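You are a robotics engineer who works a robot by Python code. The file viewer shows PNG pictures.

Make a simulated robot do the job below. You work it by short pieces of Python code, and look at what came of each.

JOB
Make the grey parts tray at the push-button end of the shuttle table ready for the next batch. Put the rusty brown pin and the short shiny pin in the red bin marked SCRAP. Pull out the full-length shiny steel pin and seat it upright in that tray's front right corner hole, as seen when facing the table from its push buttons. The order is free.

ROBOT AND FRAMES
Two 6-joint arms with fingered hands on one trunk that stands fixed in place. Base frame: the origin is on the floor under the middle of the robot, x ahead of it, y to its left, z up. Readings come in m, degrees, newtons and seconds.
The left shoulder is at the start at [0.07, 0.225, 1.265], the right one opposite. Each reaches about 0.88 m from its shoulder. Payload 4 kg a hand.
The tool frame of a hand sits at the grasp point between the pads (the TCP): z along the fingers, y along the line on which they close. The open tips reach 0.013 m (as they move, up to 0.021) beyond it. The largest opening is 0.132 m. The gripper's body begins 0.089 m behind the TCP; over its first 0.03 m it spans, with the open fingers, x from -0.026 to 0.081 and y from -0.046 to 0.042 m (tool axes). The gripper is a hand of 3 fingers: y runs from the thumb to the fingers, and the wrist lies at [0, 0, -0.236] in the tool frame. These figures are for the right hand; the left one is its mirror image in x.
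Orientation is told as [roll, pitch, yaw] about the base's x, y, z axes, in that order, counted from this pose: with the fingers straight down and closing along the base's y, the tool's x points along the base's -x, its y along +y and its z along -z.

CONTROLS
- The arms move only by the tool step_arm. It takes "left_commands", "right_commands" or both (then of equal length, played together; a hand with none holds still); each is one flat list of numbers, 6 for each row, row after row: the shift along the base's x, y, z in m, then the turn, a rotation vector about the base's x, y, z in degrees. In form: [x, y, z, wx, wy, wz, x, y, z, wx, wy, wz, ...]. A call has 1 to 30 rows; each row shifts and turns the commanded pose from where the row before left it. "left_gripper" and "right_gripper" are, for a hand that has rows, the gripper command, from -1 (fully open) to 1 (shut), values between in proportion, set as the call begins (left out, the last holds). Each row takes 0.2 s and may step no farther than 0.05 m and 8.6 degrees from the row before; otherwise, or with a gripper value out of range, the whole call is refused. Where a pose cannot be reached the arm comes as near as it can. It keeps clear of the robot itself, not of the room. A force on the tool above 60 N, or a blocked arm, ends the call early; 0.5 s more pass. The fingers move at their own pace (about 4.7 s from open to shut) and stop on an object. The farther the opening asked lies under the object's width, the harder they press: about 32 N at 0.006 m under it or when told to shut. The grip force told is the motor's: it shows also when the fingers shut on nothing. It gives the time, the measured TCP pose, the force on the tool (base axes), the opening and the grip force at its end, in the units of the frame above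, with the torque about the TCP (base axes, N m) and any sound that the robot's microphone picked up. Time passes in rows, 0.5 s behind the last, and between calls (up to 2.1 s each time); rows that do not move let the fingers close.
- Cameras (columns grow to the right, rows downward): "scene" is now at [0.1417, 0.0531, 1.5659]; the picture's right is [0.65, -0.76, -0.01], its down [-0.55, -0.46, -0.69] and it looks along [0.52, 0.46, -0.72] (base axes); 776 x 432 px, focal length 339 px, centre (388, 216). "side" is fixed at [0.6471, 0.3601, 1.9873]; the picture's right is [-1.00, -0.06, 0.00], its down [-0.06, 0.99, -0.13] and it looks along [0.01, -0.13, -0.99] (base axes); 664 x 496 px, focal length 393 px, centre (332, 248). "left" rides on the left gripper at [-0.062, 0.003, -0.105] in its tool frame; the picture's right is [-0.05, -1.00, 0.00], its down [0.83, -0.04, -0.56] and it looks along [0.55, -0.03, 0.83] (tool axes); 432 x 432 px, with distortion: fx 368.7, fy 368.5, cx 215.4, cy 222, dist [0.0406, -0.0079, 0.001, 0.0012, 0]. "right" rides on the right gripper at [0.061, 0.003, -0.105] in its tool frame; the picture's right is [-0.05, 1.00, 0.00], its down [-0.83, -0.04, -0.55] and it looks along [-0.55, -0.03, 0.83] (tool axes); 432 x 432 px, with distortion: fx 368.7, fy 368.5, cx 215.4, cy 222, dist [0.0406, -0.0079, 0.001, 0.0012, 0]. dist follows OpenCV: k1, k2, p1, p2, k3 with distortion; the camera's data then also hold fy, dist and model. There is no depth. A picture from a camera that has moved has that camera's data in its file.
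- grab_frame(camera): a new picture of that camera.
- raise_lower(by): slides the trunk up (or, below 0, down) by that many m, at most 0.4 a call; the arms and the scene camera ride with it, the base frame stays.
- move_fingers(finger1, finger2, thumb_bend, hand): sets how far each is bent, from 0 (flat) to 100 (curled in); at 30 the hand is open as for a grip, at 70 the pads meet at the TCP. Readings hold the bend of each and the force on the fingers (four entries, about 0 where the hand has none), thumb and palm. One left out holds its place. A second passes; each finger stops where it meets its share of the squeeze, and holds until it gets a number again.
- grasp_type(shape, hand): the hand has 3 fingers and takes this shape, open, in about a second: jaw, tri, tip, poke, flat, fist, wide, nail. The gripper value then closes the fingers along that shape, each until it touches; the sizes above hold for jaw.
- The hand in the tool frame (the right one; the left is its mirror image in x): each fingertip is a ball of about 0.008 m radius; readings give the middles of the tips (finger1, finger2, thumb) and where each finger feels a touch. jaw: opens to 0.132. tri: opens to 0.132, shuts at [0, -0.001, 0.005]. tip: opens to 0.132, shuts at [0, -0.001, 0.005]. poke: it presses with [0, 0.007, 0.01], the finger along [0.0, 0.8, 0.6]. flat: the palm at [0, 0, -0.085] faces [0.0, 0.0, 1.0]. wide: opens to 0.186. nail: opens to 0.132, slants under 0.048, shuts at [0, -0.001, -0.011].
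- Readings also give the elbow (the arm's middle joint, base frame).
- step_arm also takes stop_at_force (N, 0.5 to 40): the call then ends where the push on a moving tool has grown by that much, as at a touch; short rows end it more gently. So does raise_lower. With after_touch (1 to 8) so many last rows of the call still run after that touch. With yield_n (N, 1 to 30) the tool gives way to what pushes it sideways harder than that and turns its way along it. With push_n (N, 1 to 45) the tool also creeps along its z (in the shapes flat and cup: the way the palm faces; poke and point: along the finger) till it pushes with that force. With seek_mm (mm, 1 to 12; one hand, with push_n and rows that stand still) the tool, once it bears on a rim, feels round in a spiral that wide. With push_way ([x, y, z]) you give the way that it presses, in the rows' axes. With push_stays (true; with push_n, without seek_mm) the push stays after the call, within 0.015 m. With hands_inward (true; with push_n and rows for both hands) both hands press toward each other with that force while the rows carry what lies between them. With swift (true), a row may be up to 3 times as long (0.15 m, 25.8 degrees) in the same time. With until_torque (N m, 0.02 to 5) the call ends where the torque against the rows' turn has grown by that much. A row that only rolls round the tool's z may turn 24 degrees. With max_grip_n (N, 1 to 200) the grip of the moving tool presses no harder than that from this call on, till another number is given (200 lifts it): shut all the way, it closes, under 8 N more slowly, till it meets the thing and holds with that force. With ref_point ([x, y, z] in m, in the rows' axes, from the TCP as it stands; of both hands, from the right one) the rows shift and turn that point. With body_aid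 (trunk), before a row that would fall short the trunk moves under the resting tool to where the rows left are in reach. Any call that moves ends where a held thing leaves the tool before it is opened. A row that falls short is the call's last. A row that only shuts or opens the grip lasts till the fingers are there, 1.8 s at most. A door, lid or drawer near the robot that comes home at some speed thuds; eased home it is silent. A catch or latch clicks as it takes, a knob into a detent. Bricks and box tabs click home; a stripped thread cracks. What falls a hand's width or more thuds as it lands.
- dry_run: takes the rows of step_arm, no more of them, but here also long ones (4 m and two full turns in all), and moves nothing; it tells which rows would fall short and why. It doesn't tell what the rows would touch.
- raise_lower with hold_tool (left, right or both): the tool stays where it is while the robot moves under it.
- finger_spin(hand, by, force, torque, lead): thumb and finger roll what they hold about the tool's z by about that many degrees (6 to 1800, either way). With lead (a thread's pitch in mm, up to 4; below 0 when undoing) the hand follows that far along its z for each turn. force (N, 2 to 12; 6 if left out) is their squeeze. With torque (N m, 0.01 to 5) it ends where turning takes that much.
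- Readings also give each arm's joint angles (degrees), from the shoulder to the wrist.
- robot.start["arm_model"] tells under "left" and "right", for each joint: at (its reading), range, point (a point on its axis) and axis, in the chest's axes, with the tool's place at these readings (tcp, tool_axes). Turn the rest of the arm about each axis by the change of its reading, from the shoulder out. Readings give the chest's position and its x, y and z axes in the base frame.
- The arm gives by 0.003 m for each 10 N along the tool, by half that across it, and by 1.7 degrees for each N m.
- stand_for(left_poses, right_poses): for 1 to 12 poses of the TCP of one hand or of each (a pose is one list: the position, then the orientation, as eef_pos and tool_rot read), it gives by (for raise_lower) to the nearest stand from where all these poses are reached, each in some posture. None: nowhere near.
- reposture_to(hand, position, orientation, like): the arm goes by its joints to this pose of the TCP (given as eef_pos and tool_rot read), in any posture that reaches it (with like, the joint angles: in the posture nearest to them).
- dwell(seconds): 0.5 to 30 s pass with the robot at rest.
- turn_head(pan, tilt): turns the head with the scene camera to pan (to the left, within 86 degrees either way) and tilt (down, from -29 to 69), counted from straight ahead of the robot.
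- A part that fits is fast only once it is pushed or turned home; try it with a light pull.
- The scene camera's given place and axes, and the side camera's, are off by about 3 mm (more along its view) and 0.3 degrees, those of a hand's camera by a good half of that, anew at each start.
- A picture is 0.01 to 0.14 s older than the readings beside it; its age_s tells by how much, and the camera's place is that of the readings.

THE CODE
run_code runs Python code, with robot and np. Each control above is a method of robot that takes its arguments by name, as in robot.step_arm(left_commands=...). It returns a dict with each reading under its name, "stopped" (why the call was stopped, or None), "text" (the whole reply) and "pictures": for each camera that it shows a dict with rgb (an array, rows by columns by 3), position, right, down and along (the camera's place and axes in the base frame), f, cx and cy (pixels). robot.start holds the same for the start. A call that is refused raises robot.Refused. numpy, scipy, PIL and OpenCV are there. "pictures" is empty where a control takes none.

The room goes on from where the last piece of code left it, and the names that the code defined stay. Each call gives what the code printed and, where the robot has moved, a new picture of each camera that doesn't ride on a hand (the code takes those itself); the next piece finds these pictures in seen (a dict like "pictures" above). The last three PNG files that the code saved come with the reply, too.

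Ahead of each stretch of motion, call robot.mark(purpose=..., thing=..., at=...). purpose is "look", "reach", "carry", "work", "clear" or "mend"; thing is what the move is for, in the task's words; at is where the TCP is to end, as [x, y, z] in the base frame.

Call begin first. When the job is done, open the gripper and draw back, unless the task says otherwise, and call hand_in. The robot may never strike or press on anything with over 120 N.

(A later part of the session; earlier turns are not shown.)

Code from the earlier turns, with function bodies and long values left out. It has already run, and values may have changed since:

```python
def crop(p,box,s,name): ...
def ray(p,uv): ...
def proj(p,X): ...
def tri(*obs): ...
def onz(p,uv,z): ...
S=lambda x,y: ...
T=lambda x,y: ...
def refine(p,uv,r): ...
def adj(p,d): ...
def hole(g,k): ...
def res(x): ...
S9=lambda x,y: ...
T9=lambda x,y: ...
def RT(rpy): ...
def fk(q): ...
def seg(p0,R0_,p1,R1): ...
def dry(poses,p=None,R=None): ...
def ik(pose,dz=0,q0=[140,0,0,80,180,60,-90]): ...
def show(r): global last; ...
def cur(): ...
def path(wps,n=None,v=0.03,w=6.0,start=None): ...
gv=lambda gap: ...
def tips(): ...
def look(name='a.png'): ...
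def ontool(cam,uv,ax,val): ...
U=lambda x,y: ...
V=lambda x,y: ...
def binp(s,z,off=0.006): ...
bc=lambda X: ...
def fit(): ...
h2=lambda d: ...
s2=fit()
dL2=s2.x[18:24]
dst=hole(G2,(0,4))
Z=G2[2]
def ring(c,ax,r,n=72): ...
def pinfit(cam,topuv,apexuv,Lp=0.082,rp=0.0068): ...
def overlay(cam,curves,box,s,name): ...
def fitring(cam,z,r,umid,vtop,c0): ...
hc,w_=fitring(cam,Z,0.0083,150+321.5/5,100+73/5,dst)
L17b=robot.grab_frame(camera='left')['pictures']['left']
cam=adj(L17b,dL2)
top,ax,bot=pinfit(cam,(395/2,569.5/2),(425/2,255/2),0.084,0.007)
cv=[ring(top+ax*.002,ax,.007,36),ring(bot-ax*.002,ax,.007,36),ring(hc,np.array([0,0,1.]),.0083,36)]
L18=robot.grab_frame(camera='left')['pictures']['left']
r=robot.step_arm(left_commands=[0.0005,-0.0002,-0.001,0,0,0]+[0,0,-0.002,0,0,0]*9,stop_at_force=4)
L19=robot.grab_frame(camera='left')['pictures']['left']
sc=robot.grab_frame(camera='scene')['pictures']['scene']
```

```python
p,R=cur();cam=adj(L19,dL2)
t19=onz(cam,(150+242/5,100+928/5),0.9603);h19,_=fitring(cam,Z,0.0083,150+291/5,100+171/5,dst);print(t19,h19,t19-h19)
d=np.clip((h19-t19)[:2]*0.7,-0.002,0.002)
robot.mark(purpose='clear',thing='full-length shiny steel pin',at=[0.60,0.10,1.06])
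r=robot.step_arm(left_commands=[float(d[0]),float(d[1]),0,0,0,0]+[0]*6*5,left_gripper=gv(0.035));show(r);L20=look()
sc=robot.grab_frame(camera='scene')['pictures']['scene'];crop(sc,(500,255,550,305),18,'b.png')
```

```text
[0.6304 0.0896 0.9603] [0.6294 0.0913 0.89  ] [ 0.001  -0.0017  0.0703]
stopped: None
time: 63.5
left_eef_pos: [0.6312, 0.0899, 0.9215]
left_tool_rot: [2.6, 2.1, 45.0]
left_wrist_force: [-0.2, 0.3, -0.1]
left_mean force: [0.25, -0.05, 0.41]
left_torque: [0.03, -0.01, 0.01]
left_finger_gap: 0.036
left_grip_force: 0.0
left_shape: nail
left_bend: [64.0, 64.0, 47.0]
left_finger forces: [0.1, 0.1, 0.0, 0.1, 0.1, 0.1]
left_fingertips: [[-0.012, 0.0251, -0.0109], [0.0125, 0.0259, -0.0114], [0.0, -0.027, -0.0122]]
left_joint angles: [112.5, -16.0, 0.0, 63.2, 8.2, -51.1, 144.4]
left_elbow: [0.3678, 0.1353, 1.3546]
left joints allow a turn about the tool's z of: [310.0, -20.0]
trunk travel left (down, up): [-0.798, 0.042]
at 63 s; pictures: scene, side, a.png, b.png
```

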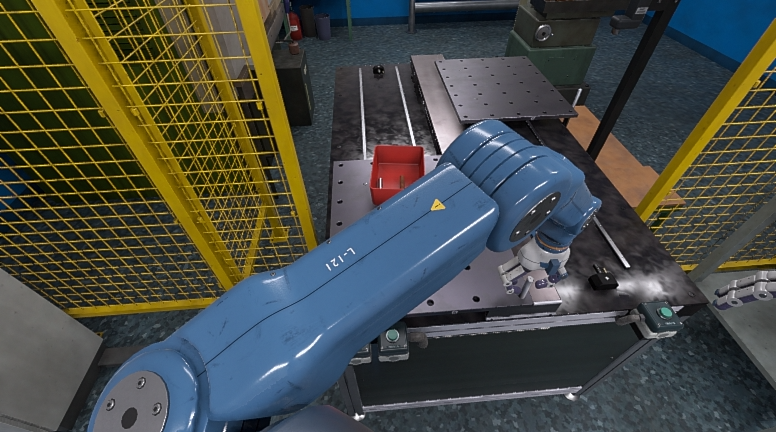

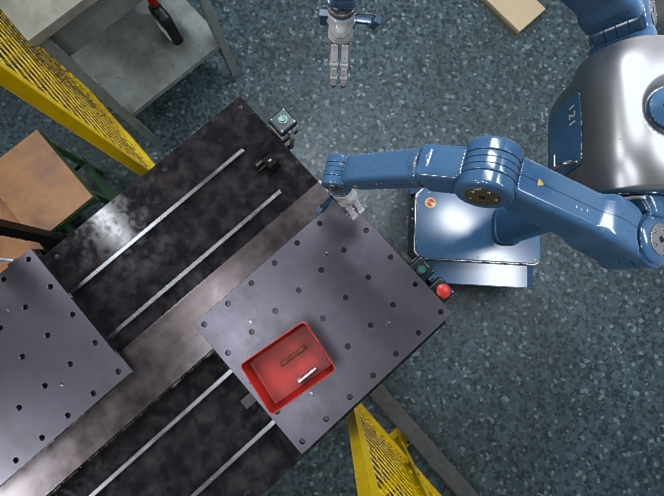

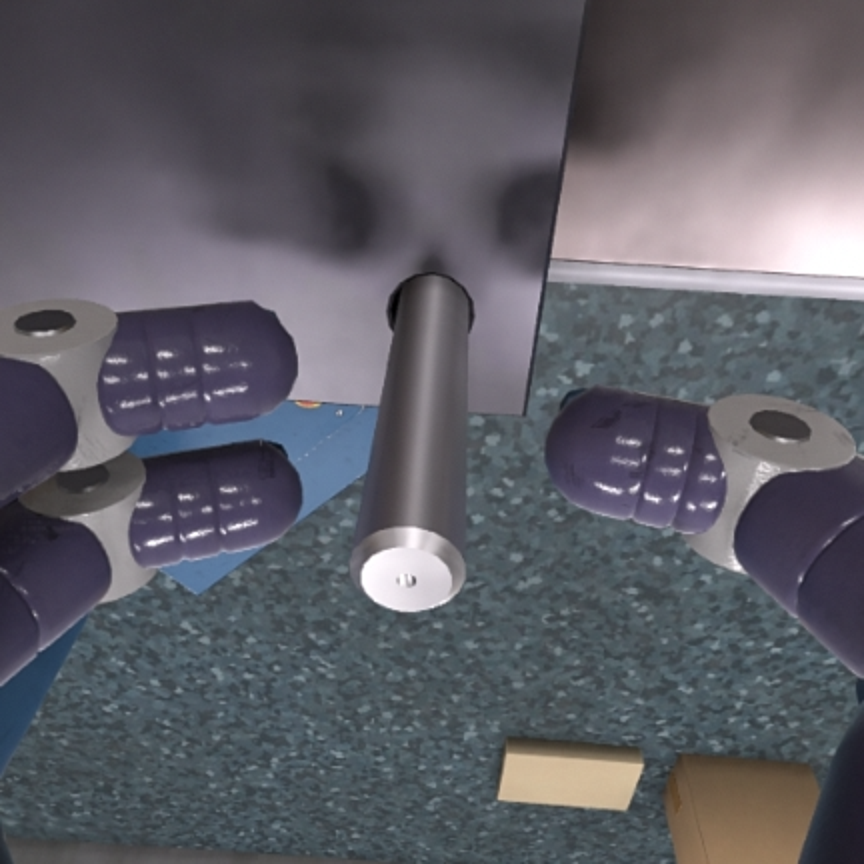

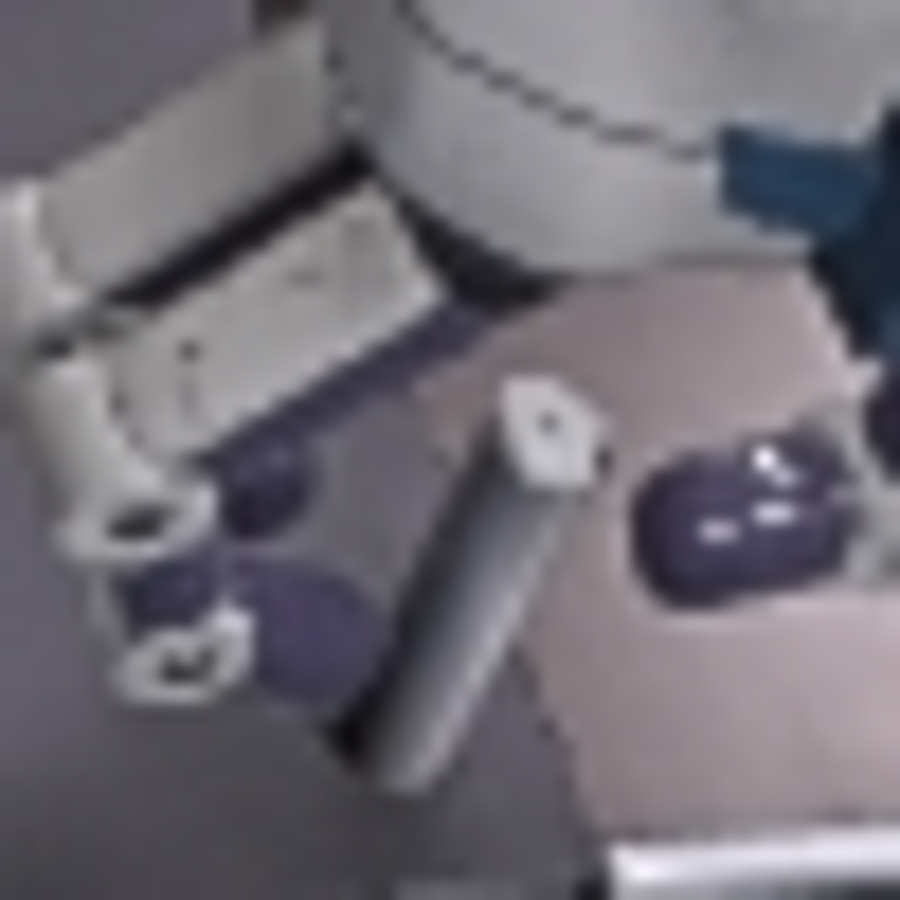

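```python
cam=adj(L20,dL2);scA=adj(sc,s2.x[6:12])
tt,e=tri((cam,(406.5/2,579.5/2)),(scA,(500+549/18,255+424/18)));h20,_=fitring(cam,Z,0.0083,431/2,272/2,dst);print('top',tt,e,'hole',h20,tt-h20)
robot.mark(purpose='clear',thing='full-length shiny steel pin',at=[0.56,0.17,1.07])
r=robot.step_arm(left_commands=path([[0.631,0.09,0.995,1.5,1.2,45],[0.56,0.17,1.07,0,0,45]],n=15),left_gripper=-1);show(r)
sc=robot.grab_frame(camera='scene')['pictures']['scene'];sd=robot.grab_frame(camera='side')['pictures']['side']
crop(sc,(500,255,550,305),18,'a.png');crop(sd,(180,170,470,470),4,'b.png')
```

```text
top [0.6302 0.0913 0.9602] [0.0003, 0.0003] hole [0.6302 0.0915 0.89  ] [-0.0001 -0.0002  0.0702]
stopped: None
time: 67.5
left_eef_pos: [0.5603, 0.1684, 1.0692]
left_tool_rot: [0.0, 0.0, 45.0]
left_wrist_force: [0.7, -0.6, 0.1]
left_torque: [0.01, -0.01, -0.01]
left_finger_gap: 0.1319
left_grip_force: 0.0
left_shape: nail
left_bend: [30.0, 30.0, 29.0]
left_finger forces: [0.0, 0.0, 0.0, 0.1, 0.0, 0.0]
left_fingertips: [[-0.0118, 0.0747, 0.0054], [0.012, 0.0745, 0.0054], [0.0008, -0.0747, 0.0054]]
left_joint angles: [144.6, -10.1, 0.0, 96.6, 11.1, -47.0, 133.5]
left_elbow: [0.2786, 0.1716, 1.5039]
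left joints allow a turn about the tool's z of: [300.0, -30.0]
trunk travel left (down, up): [-0.798, 0.042]
at 67 s; pictures: scene, side, a.png, b.png
```

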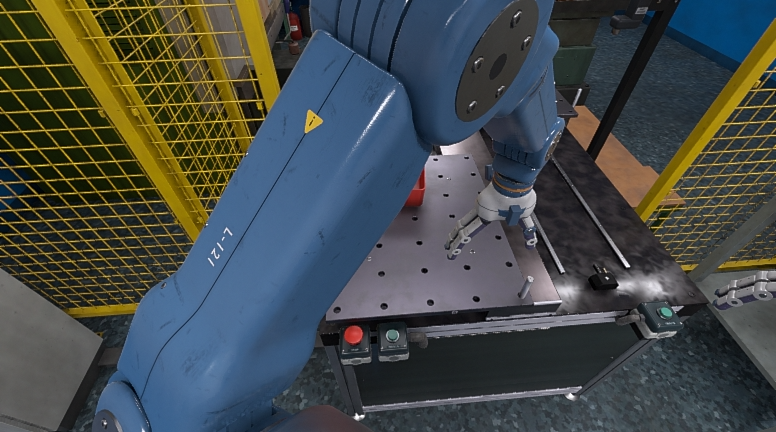

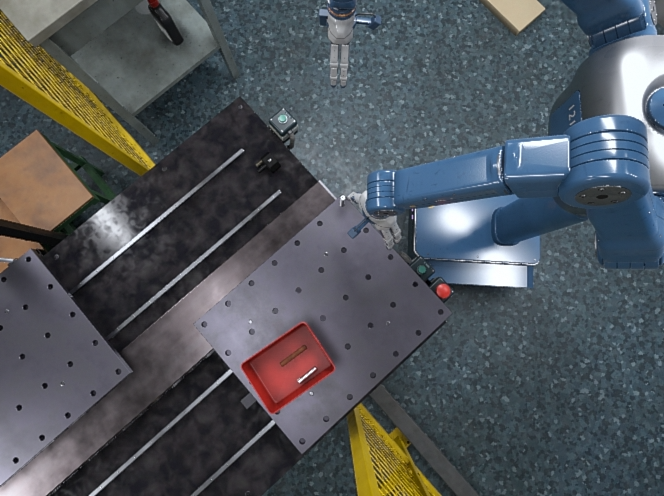

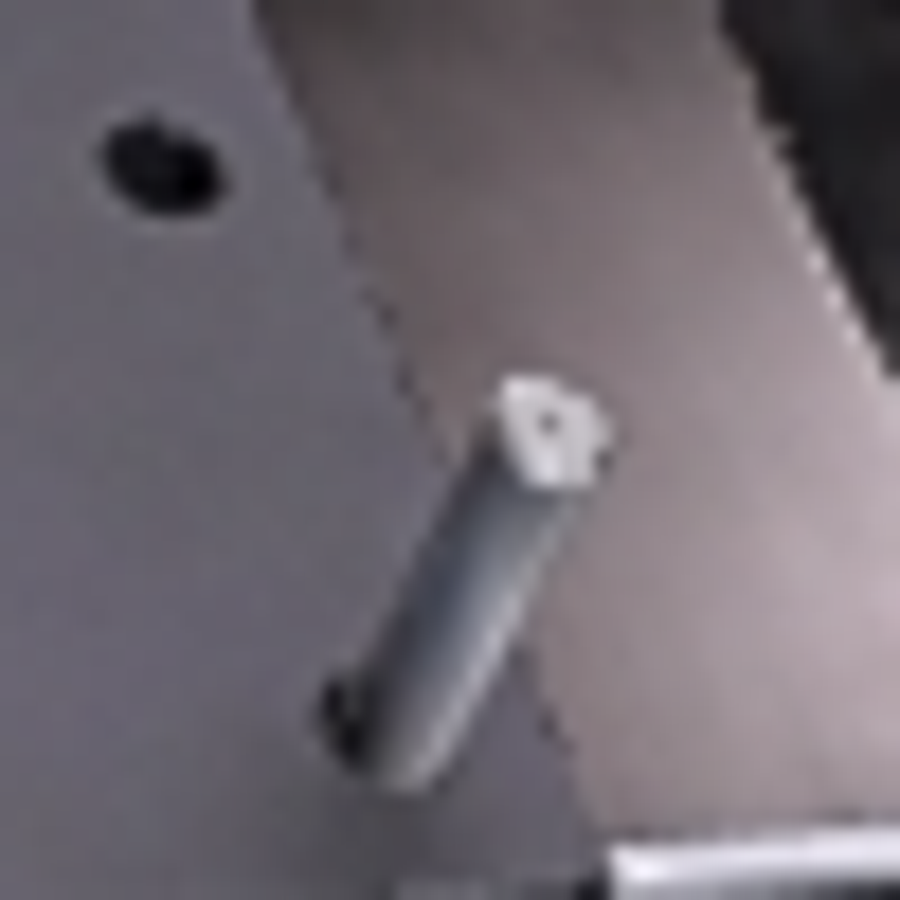

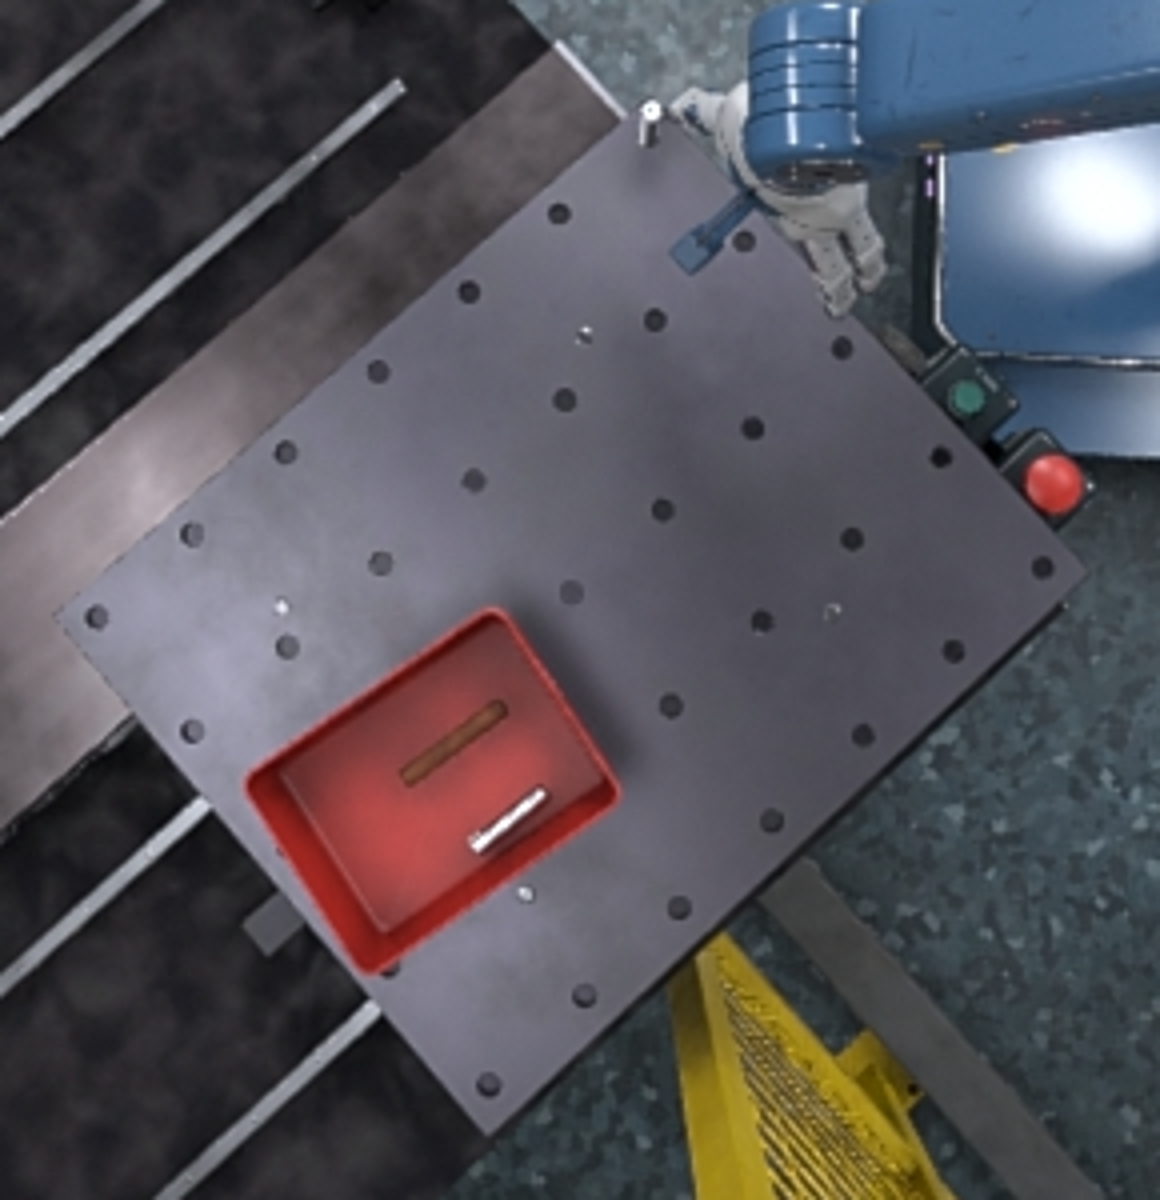

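Request:
hand_in()

```text
Handed in.
```

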